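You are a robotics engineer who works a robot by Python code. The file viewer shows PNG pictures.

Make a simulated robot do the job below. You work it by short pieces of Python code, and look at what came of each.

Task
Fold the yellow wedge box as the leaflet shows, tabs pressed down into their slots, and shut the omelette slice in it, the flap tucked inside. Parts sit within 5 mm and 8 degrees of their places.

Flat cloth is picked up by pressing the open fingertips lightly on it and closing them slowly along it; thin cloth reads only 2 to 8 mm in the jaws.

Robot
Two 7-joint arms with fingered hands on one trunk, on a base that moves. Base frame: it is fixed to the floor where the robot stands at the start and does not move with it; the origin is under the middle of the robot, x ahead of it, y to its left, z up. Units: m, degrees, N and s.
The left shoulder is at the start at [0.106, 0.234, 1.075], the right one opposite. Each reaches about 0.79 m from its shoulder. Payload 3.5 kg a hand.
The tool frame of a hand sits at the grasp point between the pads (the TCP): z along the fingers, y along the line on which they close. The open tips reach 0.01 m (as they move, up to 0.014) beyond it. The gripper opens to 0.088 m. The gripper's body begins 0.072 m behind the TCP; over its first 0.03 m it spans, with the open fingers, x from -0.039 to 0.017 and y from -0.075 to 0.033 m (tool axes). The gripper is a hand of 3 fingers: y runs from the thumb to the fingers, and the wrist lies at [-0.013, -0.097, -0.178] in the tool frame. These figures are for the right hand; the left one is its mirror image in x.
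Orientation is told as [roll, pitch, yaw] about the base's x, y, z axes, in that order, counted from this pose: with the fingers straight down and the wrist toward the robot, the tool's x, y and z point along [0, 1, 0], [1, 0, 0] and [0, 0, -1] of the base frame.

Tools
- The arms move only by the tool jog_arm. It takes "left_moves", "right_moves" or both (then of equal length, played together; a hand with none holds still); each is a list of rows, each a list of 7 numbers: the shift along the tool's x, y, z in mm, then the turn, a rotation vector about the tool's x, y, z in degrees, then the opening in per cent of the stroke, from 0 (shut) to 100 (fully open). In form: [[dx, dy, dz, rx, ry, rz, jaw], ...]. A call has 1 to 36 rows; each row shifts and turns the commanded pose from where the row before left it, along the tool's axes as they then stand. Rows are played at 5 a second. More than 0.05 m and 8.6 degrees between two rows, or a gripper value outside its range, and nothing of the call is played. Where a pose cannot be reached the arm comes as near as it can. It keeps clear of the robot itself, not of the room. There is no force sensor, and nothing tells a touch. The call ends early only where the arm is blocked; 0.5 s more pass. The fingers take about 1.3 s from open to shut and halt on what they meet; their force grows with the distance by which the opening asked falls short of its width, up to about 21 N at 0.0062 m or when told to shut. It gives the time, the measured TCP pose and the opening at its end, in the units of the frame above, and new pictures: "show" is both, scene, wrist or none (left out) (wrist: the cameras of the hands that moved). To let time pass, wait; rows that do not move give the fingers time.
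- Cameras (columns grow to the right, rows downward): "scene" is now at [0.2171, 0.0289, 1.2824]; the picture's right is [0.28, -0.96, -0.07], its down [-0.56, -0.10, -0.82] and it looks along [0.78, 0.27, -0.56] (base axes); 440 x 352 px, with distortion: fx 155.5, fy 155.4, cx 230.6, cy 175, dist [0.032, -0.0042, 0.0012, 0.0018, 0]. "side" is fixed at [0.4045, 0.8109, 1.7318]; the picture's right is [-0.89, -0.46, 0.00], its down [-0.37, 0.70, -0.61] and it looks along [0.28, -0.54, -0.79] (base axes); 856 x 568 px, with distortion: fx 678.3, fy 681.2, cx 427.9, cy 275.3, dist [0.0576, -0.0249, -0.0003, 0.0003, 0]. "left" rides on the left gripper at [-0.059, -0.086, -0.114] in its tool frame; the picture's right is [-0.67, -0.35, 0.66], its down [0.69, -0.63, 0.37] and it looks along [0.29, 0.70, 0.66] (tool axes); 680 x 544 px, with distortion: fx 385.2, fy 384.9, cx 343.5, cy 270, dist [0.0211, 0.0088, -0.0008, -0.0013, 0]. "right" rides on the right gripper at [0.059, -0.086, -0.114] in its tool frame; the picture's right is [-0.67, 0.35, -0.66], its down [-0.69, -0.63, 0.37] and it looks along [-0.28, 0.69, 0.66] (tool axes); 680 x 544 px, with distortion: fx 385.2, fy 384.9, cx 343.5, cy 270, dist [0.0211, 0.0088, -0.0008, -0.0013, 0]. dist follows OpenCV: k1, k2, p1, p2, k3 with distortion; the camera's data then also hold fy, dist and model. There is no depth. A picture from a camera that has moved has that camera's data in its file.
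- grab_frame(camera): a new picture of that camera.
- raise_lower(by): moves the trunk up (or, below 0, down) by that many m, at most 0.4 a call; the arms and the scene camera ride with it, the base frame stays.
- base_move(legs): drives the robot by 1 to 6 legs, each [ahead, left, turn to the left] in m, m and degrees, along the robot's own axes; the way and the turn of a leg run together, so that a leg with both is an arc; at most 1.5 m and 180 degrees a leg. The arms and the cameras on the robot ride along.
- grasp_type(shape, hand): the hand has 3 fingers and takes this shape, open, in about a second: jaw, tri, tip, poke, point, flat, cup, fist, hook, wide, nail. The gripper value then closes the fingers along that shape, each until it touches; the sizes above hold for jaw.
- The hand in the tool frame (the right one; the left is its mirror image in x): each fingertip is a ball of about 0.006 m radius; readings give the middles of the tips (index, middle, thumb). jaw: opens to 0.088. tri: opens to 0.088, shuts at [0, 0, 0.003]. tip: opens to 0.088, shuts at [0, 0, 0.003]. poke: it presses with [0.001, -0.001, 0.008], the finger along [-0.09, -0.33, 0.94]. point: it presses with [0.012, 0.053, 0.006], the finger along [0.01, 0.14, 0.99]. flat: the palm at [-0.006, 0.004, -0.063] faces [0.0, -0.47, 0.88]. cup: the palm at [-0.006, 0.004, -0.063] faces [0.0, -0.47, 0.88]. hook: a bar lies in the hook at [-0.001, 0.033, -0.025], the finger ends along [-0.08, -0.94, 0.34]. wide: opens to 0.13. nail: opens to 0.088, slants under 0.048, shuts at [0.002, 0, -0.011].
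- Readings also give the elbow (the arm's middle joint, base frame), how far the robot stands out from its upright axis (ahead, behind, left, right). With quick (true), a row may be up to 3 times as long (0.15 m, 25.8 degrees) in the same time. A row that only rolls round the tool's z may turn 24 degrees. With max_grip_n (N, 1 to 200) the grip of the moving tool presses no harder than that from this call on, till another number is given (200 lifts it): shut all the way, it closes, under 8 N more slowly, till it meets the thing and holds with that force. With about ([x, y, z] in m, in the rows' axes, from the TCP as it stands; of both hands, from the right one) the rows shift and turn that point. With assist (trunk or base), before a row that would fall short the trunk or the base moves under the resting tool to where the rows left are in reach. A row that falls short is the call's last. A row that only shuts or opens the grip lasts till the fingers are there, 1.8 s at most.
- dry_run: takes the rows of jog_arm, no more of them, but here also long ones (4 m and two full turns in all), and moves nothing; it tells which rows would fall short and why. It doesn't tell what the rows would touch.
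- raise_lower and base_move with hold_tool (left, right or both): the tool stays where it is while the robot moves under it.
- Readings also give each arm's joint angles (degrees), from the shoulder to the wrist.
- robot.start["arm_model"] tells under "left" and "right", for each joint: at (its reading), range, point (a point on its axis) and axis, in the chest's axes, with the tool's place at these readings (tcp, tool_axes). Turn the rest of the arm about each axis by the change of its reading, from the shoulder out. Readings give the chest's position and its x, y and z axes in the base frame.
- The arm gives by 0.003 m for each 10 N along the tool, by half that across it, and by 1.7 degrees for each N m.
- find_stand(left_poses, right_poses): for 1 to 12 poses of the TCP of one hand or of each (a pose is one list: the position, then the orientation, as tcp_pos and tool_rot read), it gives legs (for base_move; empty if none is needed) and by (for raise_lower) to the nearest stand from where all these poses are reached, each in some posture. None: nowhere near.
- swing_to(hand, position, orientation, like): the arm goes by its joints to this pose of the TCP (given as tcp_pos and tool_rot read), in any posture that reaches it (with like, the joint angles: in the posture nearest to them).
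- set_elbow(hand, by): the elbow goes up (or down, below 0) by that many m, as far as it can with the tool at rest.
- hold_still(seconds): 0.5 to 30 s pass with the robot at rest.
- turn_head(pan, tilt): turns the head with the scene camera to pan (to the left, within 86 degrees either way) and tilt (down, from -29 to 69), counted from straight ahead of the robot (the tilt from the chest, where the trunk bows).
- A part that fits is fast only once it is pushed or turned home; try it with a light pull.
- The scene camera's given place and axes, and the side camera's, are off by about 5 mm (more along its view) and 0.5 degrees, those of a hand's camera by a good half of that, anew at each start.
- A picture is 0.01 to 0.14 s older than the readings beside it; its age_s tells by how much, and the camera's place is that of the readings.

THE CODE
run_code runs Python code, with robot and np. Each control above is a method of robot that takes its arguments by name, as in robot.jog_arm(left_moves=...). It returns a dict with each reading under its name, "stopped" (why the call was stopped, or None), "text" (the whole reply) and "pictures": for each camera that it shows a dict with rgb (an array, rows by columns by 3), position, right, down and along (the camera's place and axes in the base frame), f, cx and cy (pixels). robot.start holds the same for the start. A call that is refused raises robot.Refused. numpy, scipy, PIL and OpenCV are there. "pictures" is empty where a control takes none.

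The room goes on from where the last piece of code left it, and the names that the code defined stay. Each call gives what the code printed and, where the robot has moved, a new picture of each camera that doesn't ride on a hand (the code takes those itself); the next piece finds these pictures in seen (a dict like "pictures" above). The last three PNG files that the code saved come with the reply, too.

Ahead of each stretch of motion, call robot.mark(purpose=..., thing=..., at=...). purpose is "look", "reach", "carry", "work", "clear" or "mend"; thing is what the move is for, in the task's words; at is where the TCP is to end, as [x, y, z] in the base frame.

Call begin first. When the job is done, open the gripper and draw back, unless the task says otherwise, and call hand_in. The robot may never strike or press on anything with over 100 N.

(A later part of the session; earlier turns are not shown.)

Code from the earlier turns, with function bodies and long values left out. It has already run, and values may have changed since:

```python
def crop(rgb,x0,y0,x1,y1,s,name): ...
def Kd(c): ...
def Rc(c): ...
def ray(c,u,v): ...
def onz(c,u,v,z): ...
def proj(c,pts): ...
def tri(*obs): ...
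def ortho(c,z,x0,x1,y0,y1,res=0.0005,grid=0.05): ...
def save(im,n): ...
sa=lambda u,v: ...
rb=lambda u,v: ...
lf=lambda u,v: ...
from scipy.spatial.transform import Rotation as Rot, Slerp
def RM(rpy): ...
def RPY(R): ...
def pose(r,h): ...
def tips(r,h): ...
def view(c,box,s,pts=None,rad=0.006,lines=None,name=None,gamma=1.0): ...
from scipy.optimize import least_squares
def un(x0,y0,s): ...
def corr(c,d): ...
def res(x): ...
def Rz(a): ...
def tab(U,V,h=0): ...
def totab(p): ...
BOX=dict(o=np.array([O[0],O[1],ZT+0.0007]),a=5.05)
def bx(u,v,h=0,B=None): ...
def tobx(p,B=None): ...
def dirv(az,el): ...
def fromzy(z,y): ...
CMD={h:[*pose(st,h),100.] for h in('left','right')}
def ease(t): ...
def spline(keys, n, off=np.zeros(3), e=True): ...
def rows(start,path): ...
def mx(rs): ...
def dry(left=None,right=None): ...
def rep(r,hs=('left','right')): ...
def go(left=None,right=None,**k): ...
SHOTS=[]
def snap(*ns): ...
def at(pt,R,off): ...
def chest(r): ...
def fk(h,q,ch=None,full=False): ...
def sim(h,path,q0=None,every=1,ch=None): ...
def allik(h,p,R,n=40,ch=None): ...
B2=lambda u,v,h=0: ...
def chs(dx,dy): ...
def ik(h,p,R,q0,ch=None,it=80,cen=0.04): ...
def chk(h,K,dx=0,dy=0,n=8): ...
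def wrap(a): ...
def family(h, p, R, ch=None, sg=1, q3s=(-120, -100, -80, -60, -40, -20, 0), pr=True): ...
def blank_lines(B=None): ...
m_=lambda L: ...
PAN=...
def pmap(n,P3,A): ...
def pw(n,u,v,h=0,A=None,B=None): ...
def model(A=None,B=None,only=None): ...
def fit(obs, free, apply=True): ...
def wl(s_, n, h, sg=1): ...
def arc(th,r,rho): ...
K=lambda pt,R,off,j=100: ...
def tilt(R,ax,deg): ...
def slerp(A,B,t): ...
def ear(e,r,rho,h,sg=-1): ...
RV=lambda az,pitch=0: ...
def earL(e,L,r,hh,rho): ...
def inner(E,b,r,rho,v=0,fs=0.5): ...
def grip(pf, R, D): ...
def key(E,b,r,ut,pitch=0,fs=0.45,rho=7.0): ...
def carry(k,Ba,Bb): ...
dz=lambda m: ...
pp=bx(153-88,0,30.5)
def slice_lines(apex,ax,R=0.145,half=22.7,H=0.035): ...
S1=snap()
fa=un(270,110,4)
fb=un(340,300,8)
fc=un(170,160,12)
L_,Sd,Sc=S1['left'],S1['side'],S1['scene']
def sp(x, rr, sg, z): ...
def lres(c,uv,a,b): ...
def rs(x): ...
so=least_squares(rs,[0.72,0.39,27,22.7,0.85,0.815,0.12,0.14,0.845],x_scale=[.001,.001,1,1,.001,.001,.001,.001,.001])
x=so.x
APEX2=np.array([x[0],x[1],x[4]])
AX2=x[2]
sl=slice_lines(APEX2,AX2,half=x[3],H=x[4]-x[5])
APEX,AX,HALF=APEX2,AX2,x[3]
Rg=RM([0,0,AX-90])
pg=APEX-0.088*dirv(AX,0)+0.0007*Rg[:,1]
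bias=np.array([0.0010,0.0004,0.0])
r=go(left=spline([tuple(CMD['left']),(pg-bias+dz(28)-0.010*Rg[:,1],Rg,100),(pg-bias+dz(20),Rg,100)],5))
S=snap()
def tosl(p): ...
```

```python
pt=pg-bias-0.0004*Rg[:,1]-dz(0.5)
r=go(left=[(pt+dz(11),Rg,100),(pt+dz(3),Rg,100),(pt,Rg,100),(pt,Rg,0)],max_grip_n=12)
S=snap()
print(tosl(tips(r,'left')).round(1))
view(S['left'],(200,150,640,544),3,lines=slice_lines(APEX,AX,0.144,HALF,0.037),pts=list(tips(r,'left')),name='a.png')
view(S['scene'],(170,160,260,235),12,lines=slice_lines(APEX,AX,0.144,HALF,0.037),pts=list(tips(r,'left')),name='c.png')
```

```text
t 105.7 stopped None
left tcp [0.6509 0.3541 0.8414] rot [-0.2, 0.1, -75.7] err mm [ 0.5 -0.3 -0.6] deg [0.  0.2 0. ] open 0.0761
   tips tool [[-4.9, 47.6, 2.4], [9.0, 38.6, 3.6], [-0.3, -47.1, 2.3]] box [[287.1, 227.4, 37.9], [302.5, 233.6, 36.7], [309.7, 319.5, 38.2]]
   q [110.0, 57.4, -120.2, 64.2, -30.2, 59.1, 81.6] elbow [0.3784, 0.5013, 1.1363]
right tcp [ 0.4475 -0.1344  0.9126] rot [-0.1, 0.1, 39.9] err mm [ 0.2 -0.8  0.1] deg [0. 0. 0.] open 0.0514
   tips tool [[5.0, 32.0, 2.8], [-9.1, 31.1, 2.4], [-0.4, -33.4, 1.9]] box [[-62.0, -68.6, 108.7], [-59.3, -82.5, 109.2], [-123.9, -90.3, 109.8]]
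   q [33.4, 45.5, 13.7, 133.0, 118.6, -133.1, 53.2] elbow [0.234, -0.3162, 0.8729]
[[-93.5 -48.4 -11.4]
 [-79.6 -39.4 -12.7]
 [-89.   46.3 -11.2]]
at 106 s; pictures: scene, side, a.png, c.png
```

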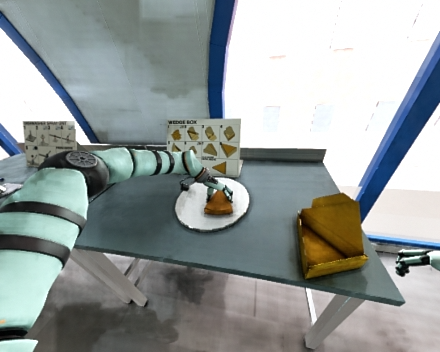

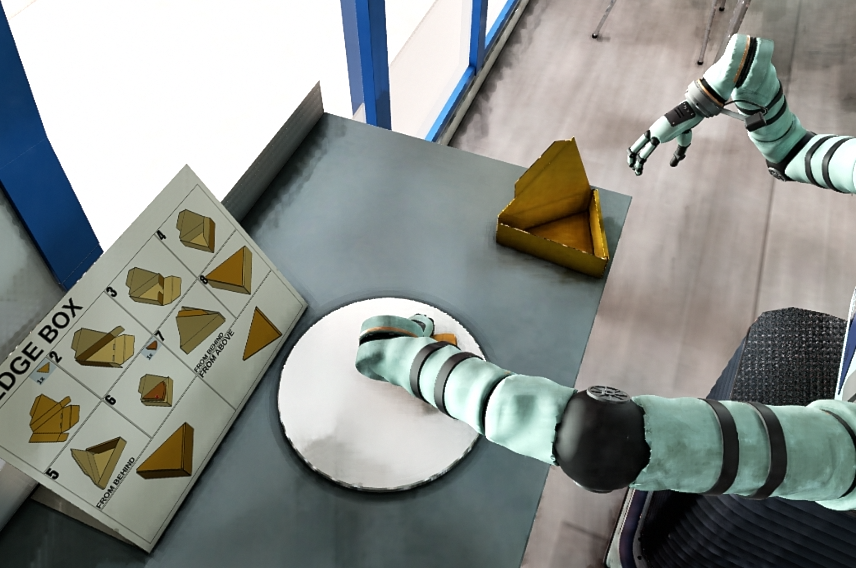

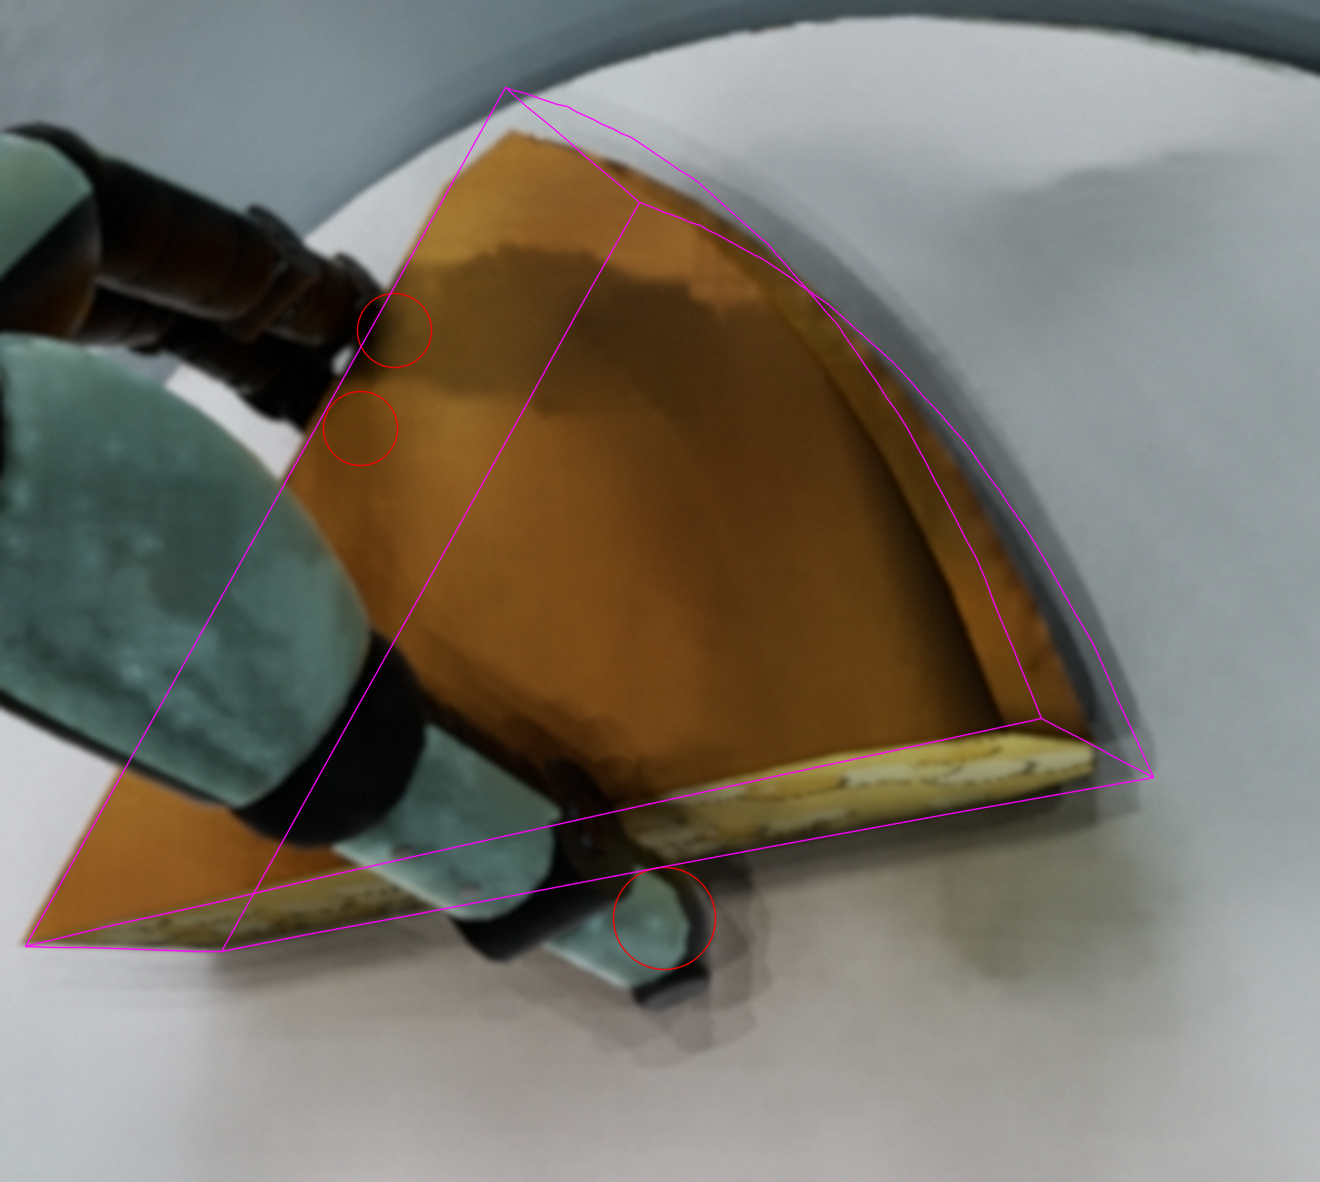

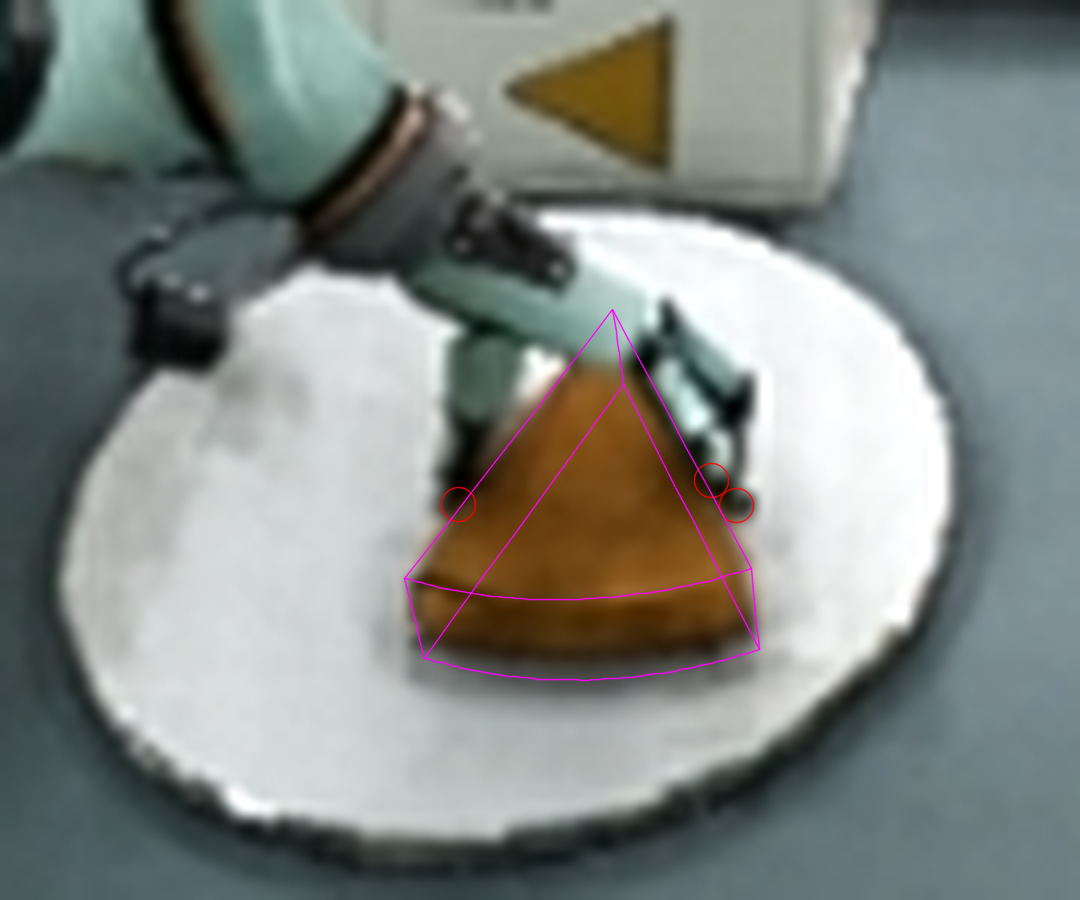

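```python
Sg=S; rg_=r
robot.mark(purpose='carry',thing='omelette slice',at=[float(v) for v in pp])
r=go(left=[(pt+dz(h),Rg,0) for h in(3,9,17,26)])
S=snap()
def held(r0,r1,lines):
    p0,R0=pose(r0,'left');p1,R1=pose(r1,'left'); return [[p1+R1@R0.T@(q-p0) for q in ln] for ln in lines]
SL0=slice_lines(APEX,AX,0.144,HALF,0.037)
view(S['left'],(180,150,640,544),3,lines=held(rg_,r,SL0),pts=list(tips(r,'left')),name='a.png')
view(S['scene'],(170,160,260,235),12,lines=held(rg_,r,SL0),pts=list(tips(r,'left')),name='c.png')
```

```text
t 106.9 stopped None
left tcp [0.6512 0.3535 0.867 ] rot [-0.2, 0.1, -75.7] err mm [ 0.8 -0.9 -1. ] deg [0.  0.2 0. ] open 0.0723
   tips tool [[-5.1, 42.8, 3.9], [9.3, 37.0, 2.7], [0.4, -40.8, 3.1]] box [[287.8, 231.5, 62.0], [303.1, 234.5, 63.2], [309.2, 312.5, 63.0]]
   q [113.2, 58.7, -120.8, 65.0, -31.5, 61.4, 82.8] elbow [0.3713, 0.5068, 1.1537]
right tcp [ 0.4476 -0.1341  0.9128] rot [-0.1, 0.1, 39.9] err mm [ 0.3 -0.5  0.3] deg [0. 0. 0.] open 0.0514
   tips tool [[5.0, 32.0, 2.8], [-9.1, 31.1, 2.4], [-0.4, -33.4, 1.9]] box [[-61.7, -68.4, 108.9], [-59.1, -82.2, 109.4], [-123.7, -90.1, 110.0]]
   q [33.4, 45.6, 13.7, 133.1, 118.6, -133.1, 53.3] elbow [0.2323, -0.3181, 0.8723]
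at 107 s; pictures: scene, side, a.png, c.png
```

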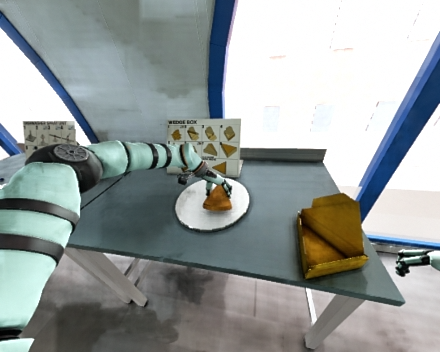

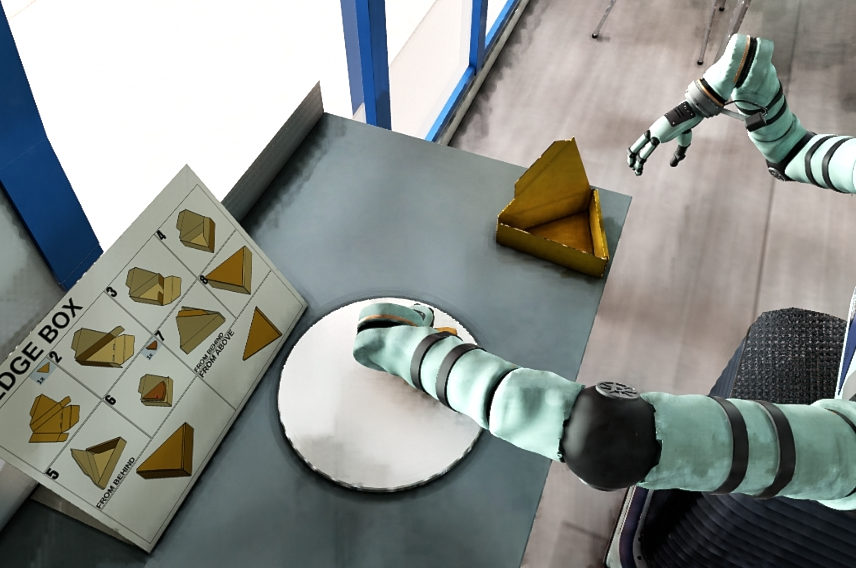

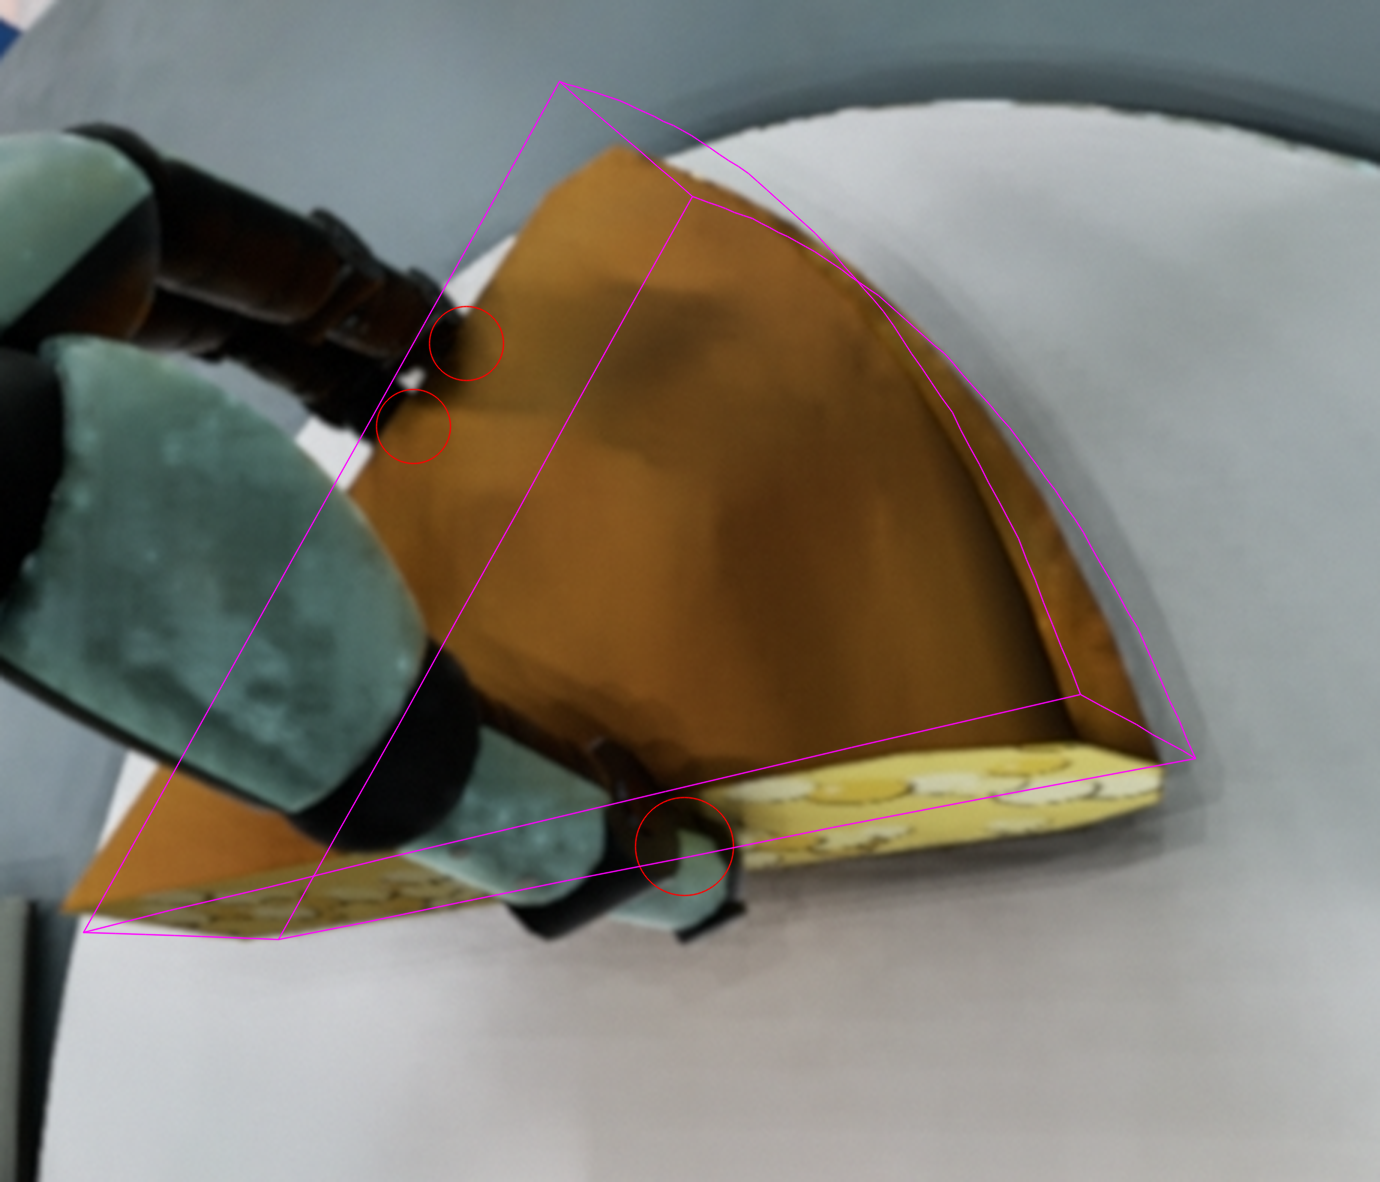

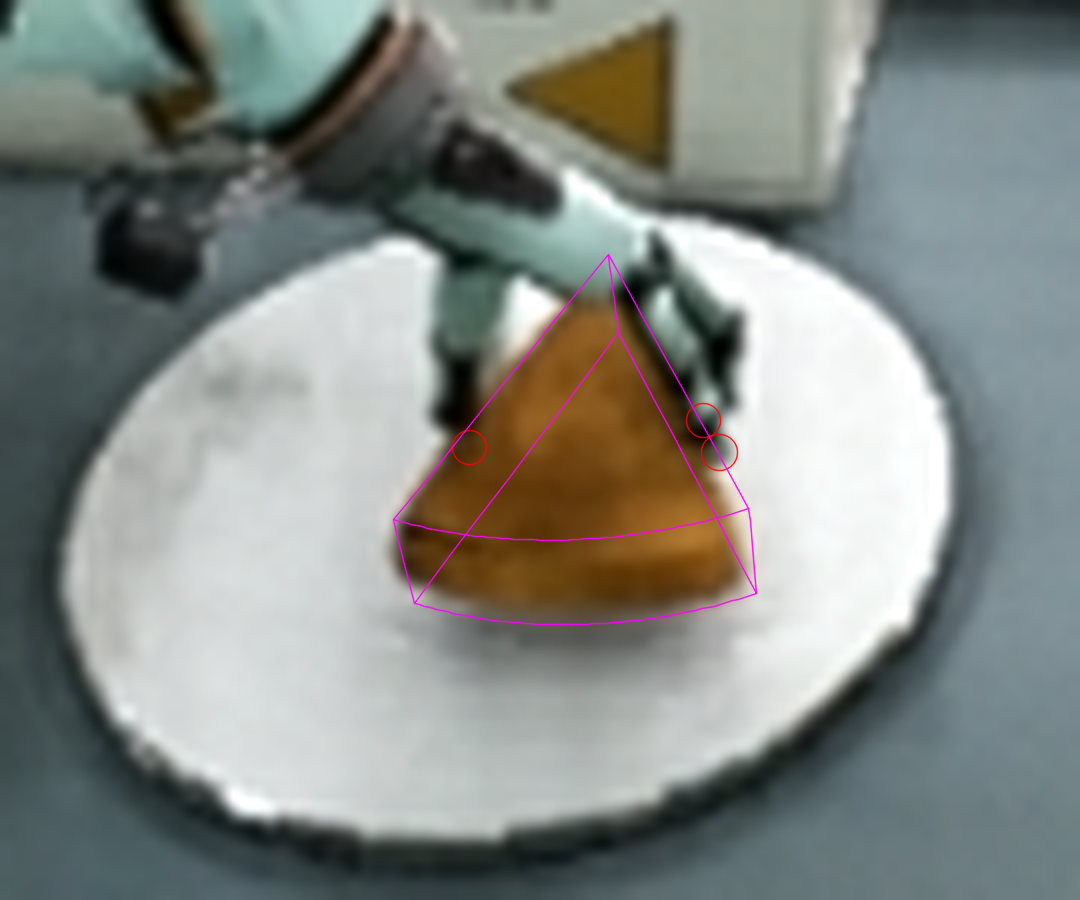

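```python
import time
Sl=S; rl=r
# slice points in its own frame: origin at top apex, x toward the apex
def sq(rr,sg,z): return np.array([-rr*np.cos(np.radians(HALF)),sg*rr*np.sin(np.radians(HALF)),z-0.8504])
SP=dict(at=sq(0,1,.8504),ab=sq(0,1,.8139),rs=sq(.1265,-1,.8504),rc=sq(.1395,-1,.8445),ls=sq(.1265,1,.8504),lc=sq(.1395,1,.8445),lm=sq(.1438,1,.8315),ln=sq(.1401,1,.818),lb=sq(.132,1,.8125))
def fit_slice(obs,p0,R0):
    def mk(x): return p0+x[:3]/1000,Rot.from_rotvec(x[3:],degrees=True).as_matrix()@R0
    def rs(x):
        p,R=mk(x); return np.concatenate([w*(proj(c,p+R@SP[k])[0]-uv) for c,uv,k,w in obs])
    so=least_squares(rs,np.zeros(6)); print('res',rs(so.x).round(1),'x',so.x.round(1)); return mk(so.x)
def slines(p,R): return [[p+R@q for q in ln] for ln in slice_lines(np.zeros(3),0,0.144,HALF,0.037)]
f=un(180,150,3); c=S['left']; fc=un(170,160,12)
ps,Rs=fit_slice([(c,f(63,911),'at',1),(c,f(247,941),'ab',.7),(c,f(550,190),'rs',.5),(c,f(620,146),'rc',1),(c,f(1078,742),'lc',1),(c,f(1162,767),'lm',1),(c,f(1162,802),'ln',1),(S['scene'],fc(400,528),'lc',1),(S['scene'],fc(733,522),'rc',1)],APEX+dz(25),Rz(AX))
print(ps,Rot.from_matrix(Rs).as_euler('xyz',degrees=True))
print('tips in slice',((tips(r,'left')-ps)@Rs*1000).round(1))
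time.sleep(1.0)
g=robot.grab_frame(camera='left'); print(g['time'] if 'time' in g else None,g.get('left_fingertips'),g.get('left_opening'))
S2=snap('left')
print(np.abs(S2['left']['rgb'].astype(float)-S['left']['rgb']).mean())
view(S2['left'],(180,150,640,544),3,lines=slines(ps,Rs),pts=list(tips(r,'left')),name='a.png')
```

```text
res [-0.4 -0.5  0.9 -0.2 -0.2  0.8 -0.8  0.2 -0.4 -0.2  1.6 -0.  -0.9  0.4 -0.1  0.1  0.4  1.3] x [-1.6 -2.9  5.5  4.  -3.6 -1.5]
[0.735  0.3738 0.8809] [ 3.0621 -4.4059 12.599 ]
tips in slice [[-91.1 -45.   -8.5]
 [-76.9 -38.8  -8.8]
 [-88.1  38.6 -12.3]]
None None None
7.800801074106113
at 107 s; pictures: a.png
```

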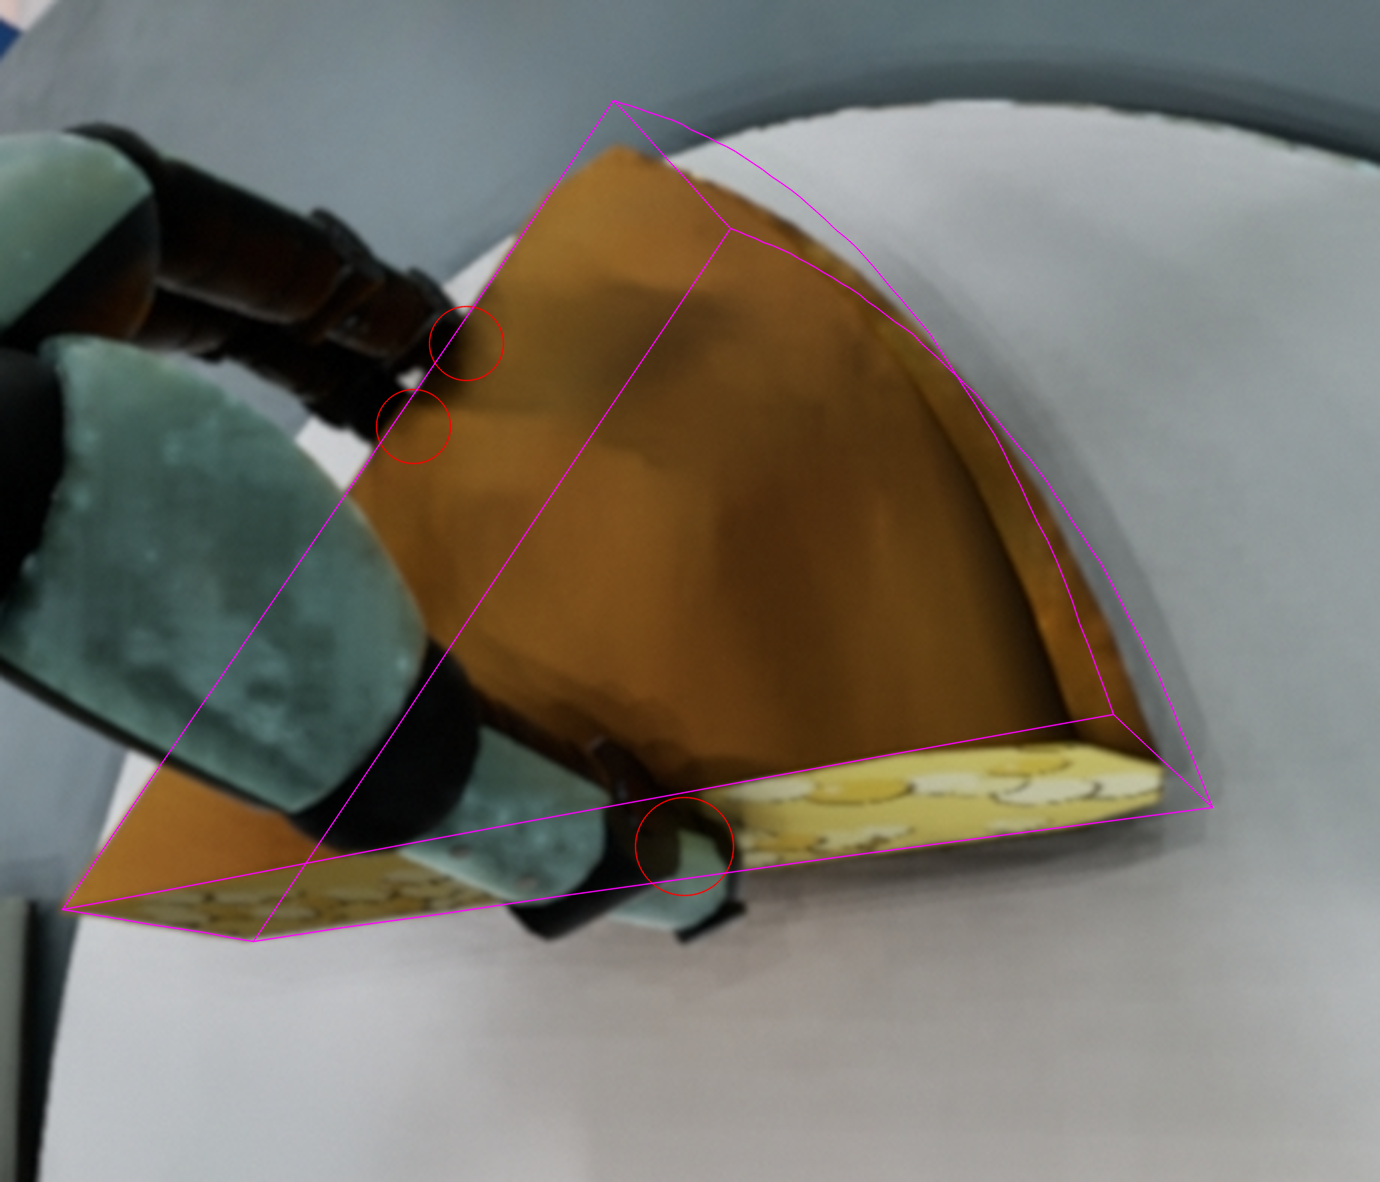

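```python
cs=[s[0]['side'] for s in SHOTS if 'side' in s[0]]
print(len(cs))
ims=np.array([c['rgb'][330:440,100:230].astype(float) for c in cs]); av=np.median(ims,0)
c=dict(cs[-1]); rgb=c['rgb'].copy(); rgb[330:440,100:230]=av.round().astype(np.uint8); c['rgb']=rgb
view(c,(125,360,190,420),18,name='a.png',gamma=0.7)
P6=tri((cs[-1],156,390),(S['scene'],0,0))[0] if False else None
# where the leaflet's picture 6 lies: on the leaflet plane
print(onz(cs[-1],156,390,0.88))
for i,s in enumerate(SHOTS):
    for n in('left','right'):
        if n in s[0]:
            cc=s[0][n]; p=onz(cs[-1],156,390,0.88); uv=proj(cc,p)[0]
            if 0<uv[0]<680 and 0<uv[1]<544: print(i,n,uv.round(0),np.linalg.norm(p-cc['position']).round(2))
```

```text
29
[0.9443 0.5852 0.88  ]
0 left [197. 258.] 0.85
1 left [197. 258.] 0.85
5 right [562.  17.] 0.89
6 right [563.  16.] 0.89
7 right [564.  15.] 0.89
8 right [563.  15.] 0.9
9 right [562.  15.] 0.89
10 right [562.  15.] 0.89
11 right [563.  13.] 0.9
12 right [563.  13.] 0.9
13 right [563.  13.] 0.9
23 right [548.  37.] 0.91
24 right [358. 250.] 1.11
at 107 s; pictures: a.png
```

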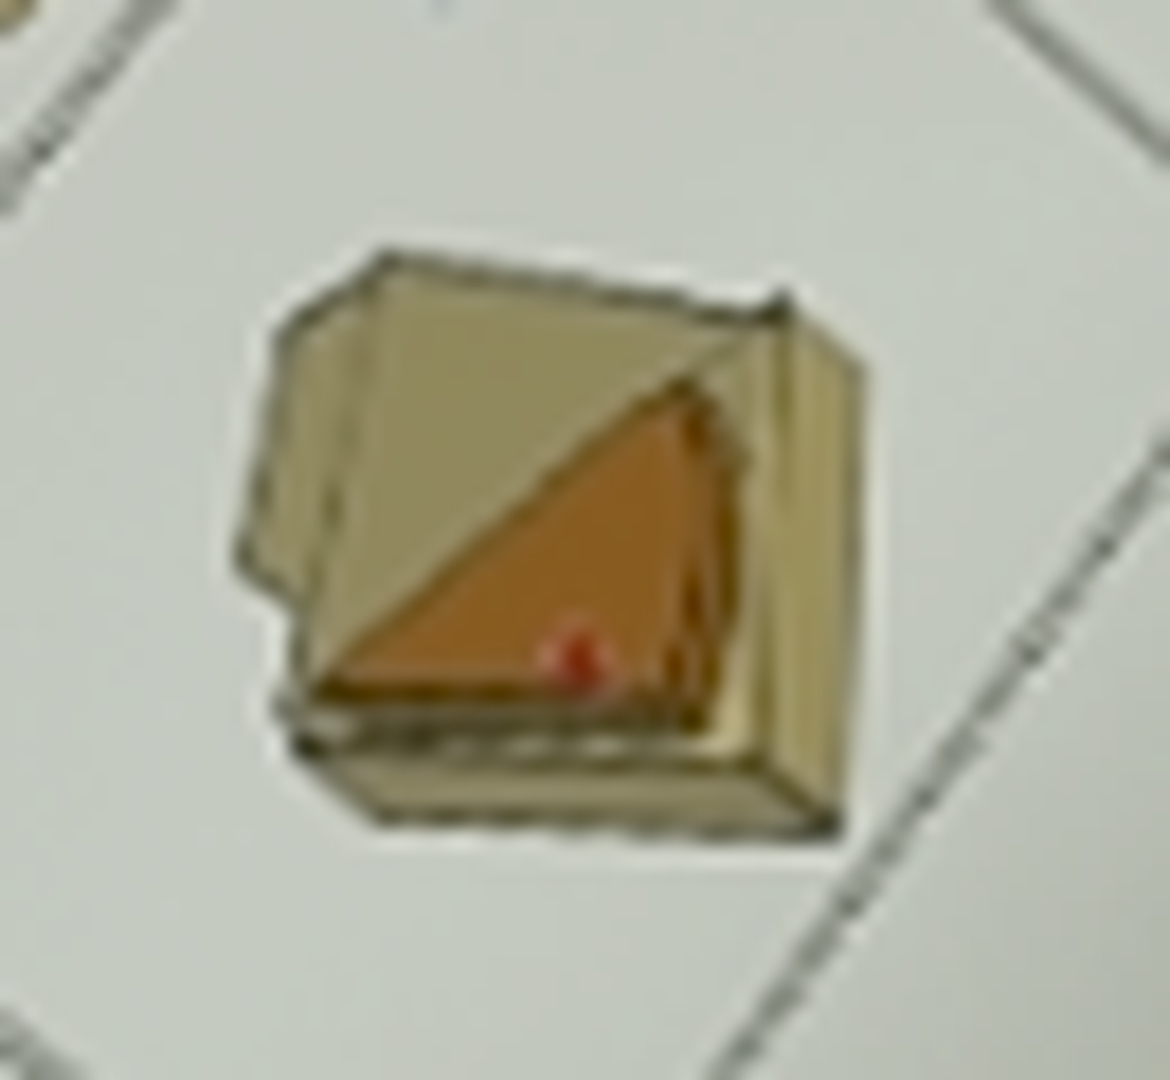

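```python
ph,Rh=pose(rl,'left')
REL=(Rs.T@(ph-ps),Rs.T@Rh)   # hand in the slice's frame
def sk(u,v,hb,j=0,yaw=0):
    Rt=Rz(BOX['a']+yaw); return (bx(u,v,hb+37)+Rt@REL[0],Rt@REL[1],j)
kh=sk(154.5,5,64); k0=tuple(CMD['left'])
print(kh[0],RPY(kh[1]))
mid=sk(175,140,74); 
p2=spline([k0,(k0[0]+np.array([-0.012,-0.04,0.03]),slerp(k0[1],kh[1],0.15) if False else Slerp([0,1],Rot.from_matrix([k0[1],kh[1]]))(0.15).as_matrix(),0),sk(190,170,76,0,-3),sk(157,35,70),kh],18)
d=dry(left=p2+[sk(154.5,1,40),sk(154.5,1,1)])
for k in p2[::2]: print(tobx(k[0]).round(0),end=' ')
```

```text
[0.5553 0.01   0.8949] [ -4.6942  -2.8304 -63.008 ]
{'left_moves': (20, (np.float64(39.0), np.float64(1.5)))}
every row is in reach
left fingertips at the last pose, as now bent (base frame): [[0.572, -0.034, 0.831], [0.582, -0.022, 0.831], [0.54, 0.043, 0.828]]
[296. 267.  75.] [277. 247.  95.] [241. 226. 101.] [180. 212. 104.] [121. 192. 106.] [ 94. 148. 106.] [ 80.  94. 104.] [ 72.  46. 101.] [68. 13. 96.]
at 107 s; pictures: scene, side
```

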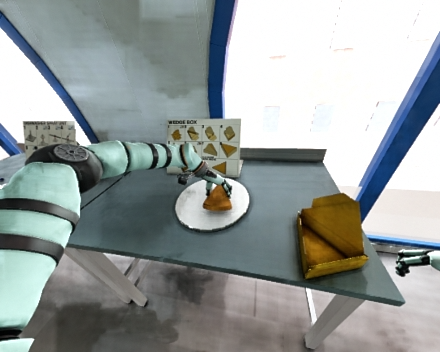

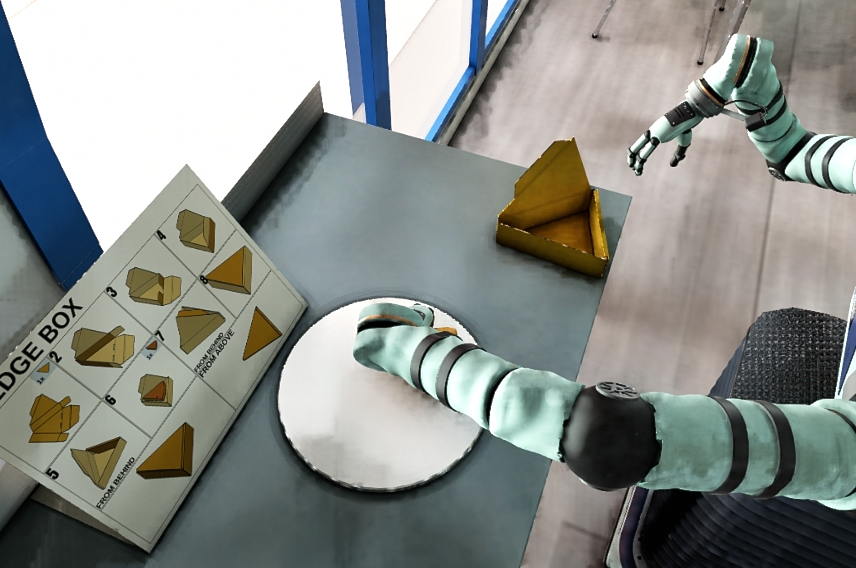

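```python
R15=Slerp([0,1],Rot.from_matrix([k0[1],kh[1]]))(0.15).as_matrix()
p2=spline([k0,(k0[0]+np.array([-0.012,-0.045,0.03]),R15,0),sk(163,35,72),kh],19)
d=dry(left=p2)
assert 'every row' in d['text']
robot.mark(purpose='carry',thing='omelette slice',at=[float(v) for v in sk(154.5,1,1)[0]])
r=go(left=p2)
S=snap()
def slice_now(r): 
    p,R=pose(r,'left'); Rs_=R@REL[1].T; return p-Rs_@REL[0],Rs_
ps1,Rs1=slice_now(r); print(tobx(ps1).round(1))
ML=model(only=['floor','L','R','E','lid','flap'])[:-2]
view(S['left'],(140,100,640,544),2.6,lines=slines(ps1,Rs1)+ML,pts=list(tips(r,'left')),name='a.png')
view(S['right'],(150,20,580,330),3,lines=slines(ps1,Rs1)+ML,pts=list(tips(r,'left')),name='b.png')
view(S['scene'],(270,170,390,290),9,name='c.png')
```

```text
{'left_moves': (19, (np.float64(27.2), np.float64(1.1)))}
every row is in reach
left fingertips at the last pose, as now bent (base frame): [[0.571, -0.031, 0.894], [0.58, -0.018, 0.894], [0.538, 0.047, 0.891]]
t 111.7 stopped None
left tcp [0.5569 0.01   0.8953] rot [-4.8, -2.9, -63.0] err mm [ 1.6 -0.   0.4] deg [-0.1  0.1  0. ] open 0.0707
   tips tool [[-4.8, 41.3, 4.4], [9.1, 35.4, 4.7], [1.2, -39.2, 3.1]] box [[65.0, -39.3, 92.4], [78.7, -33.0, 90.7], [68.7, 41.3, 89.1]]
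   q [136.9, 24.1, -127.6, 84.0, -10.6, 17.3, 140.3] elbow [0.3795, 0.3072, 1.2296]
right tcp [ 0.4475 -0.1339  0.9116] rot [-0.1, 0.1, 39.9] err mm [ 0.2 -0.3 -0.9] deg [0. 0. 0.] open 0.0514
   tips tool [[5.0, 32.0, 2.8], [-9.1, 31.1, 2.4], [-0.4, -33.4, 1.9]] box [[-61.7, -68.1, 107.7], [-59.1, -82.0, 108.2], [-123.7, -89.8, 108.8]]
   q [33.8, 46.1, 13.7, 133.2, 119.1, -133.0, 53.7] elbow [0.2326, -0.3183, 0.874]
[156.    4.3 101.3]
at 112 s; pictures: scene, side, a.png, b.png, c.png
```

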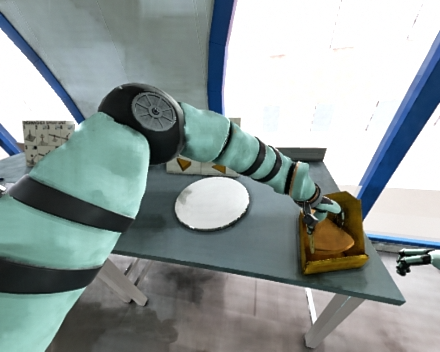

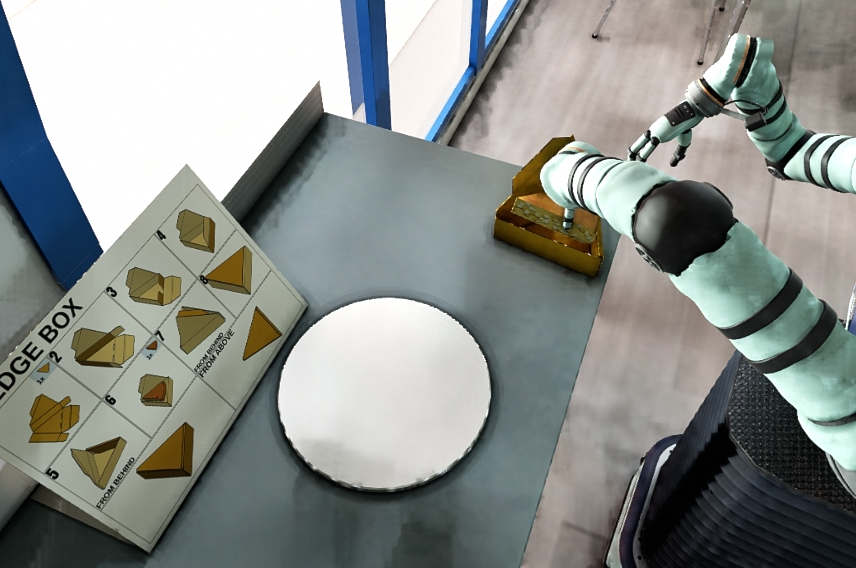

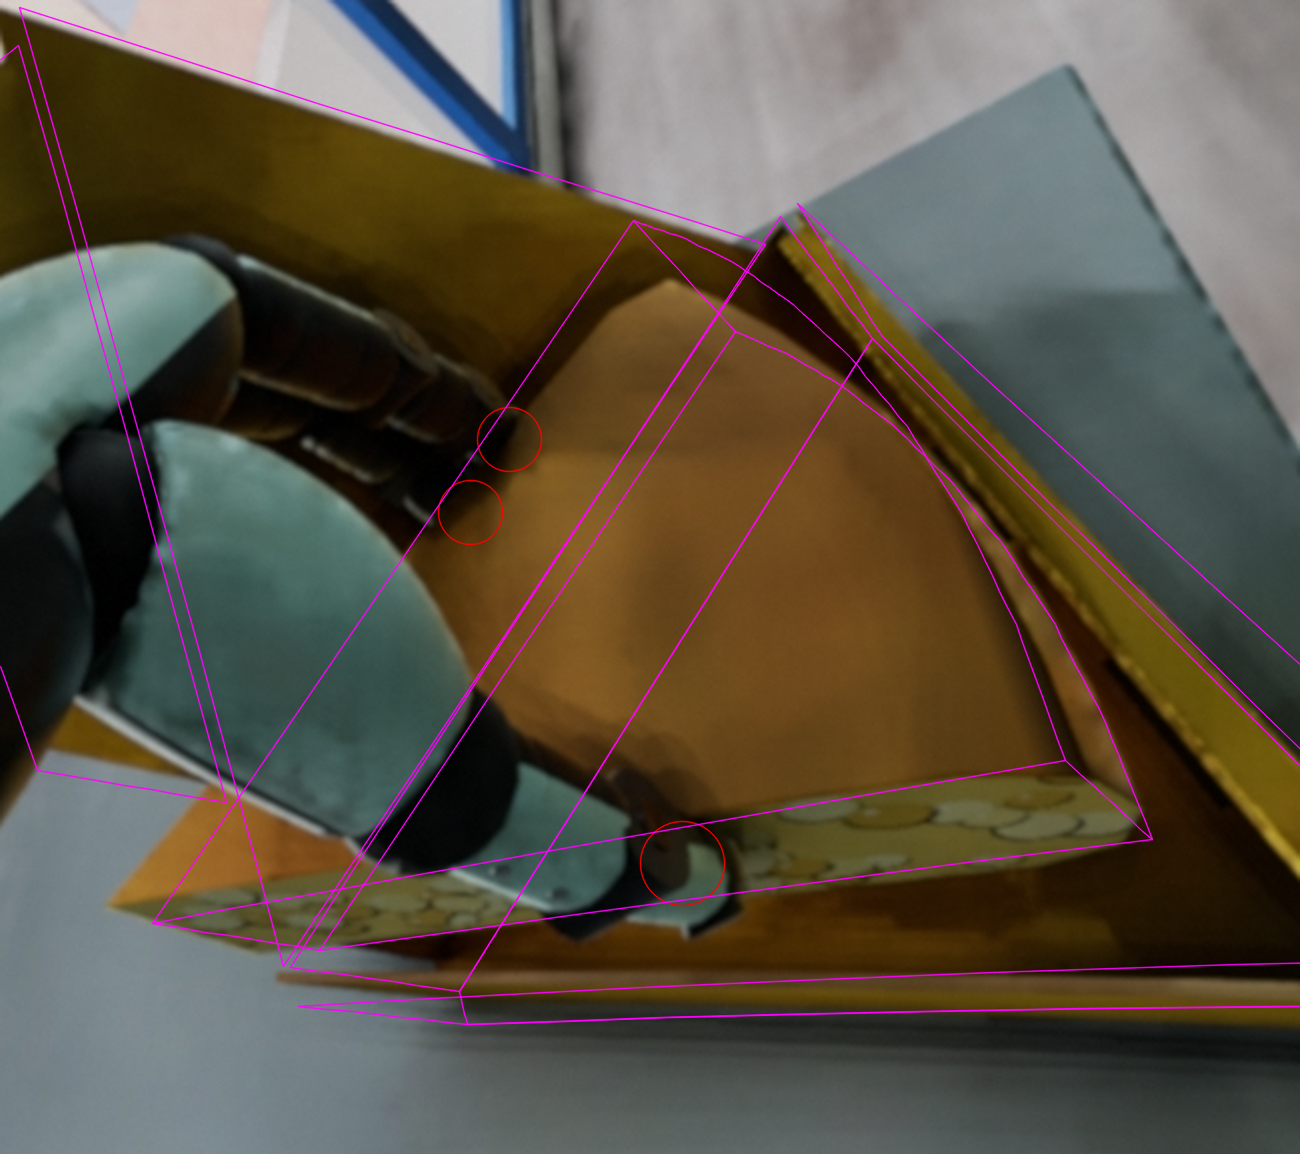

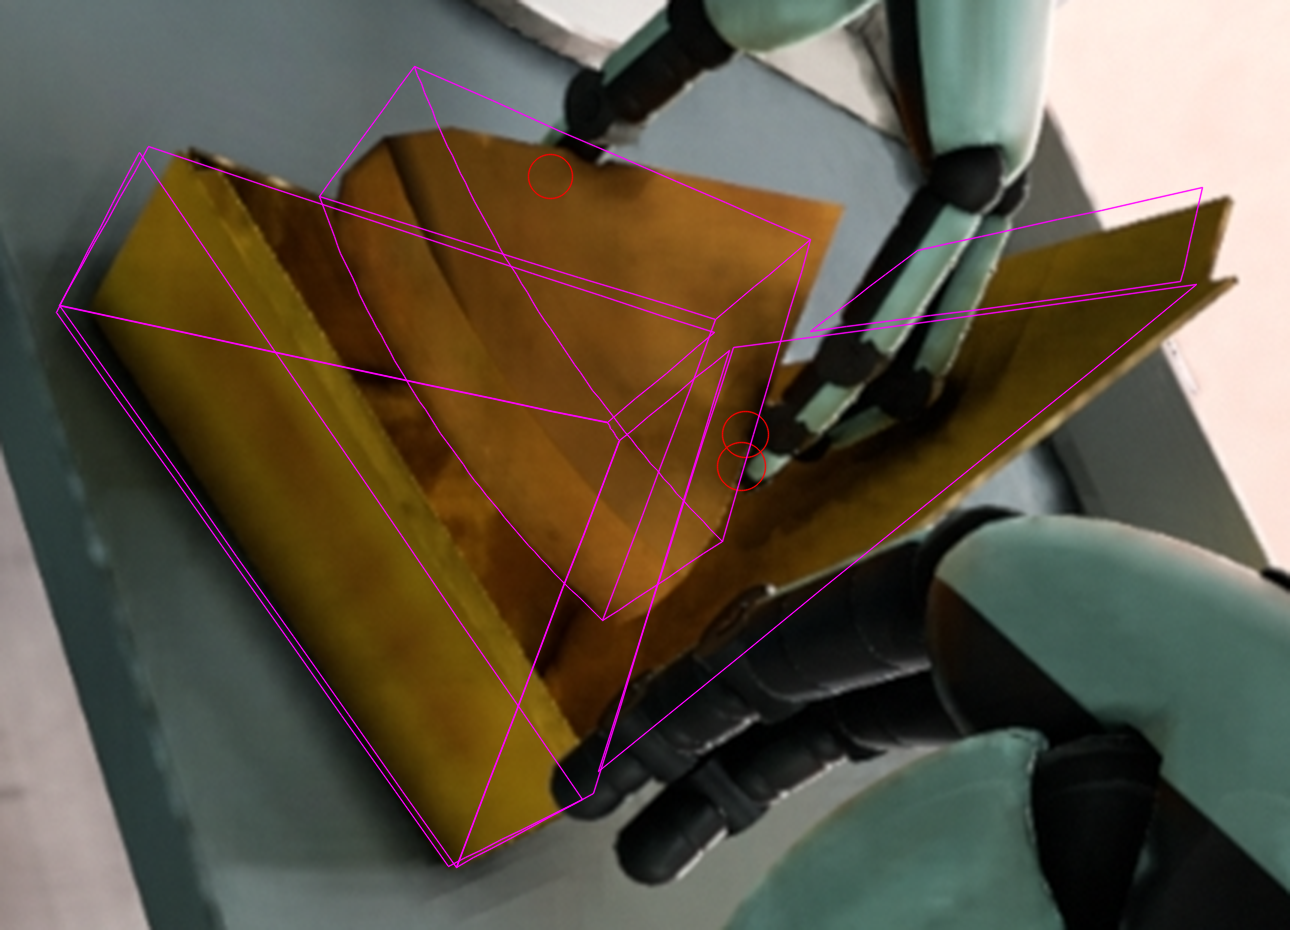

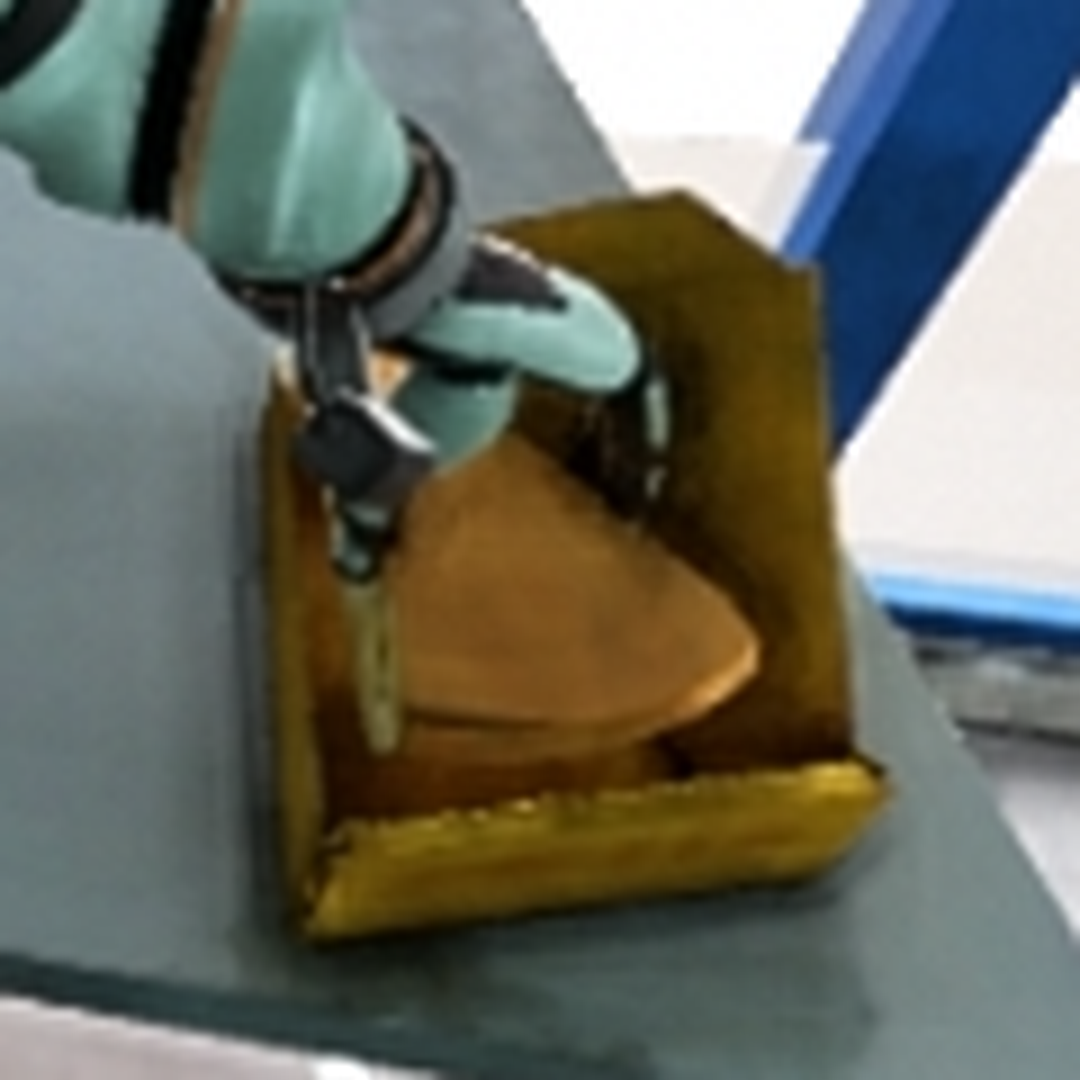

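```python
print({k:v[3] for k,v in PAN.items() if k in('floor','L','R','E','S')})
view(S['left'],(150,150,680,520),2.6,name='a.png',gamma=0.75)
view(S['right'],(160,40,580,330),3.2,name='b.png',gamma=0.8)
view(S['side'],(480,120,630,290),7,name='c.png',gamma=0.75)
```

```text
{'floor': [(0, 81.8), (175, 3.8), (175, -3.8), (0, -81.8)], 'L': [(0, 81.8), (175, 3.8), (196.2, 51.8), (21.2, 129.7)], 'R': [(0, -81.8), (175, -3.8), (196.8, -53.0), (21.8, -130.0)], 'E': [(-2, 80.3), (-55.2, 80.3), (-55.2, -80.3), (-2, -80.3)], 'S': [(-55.2, 75.5), (-60.9, 75.5), (-60.9, -75.5), (-55.2, -75.5)]}
at 112 s; pictures: a.png, b.png, c.png
```

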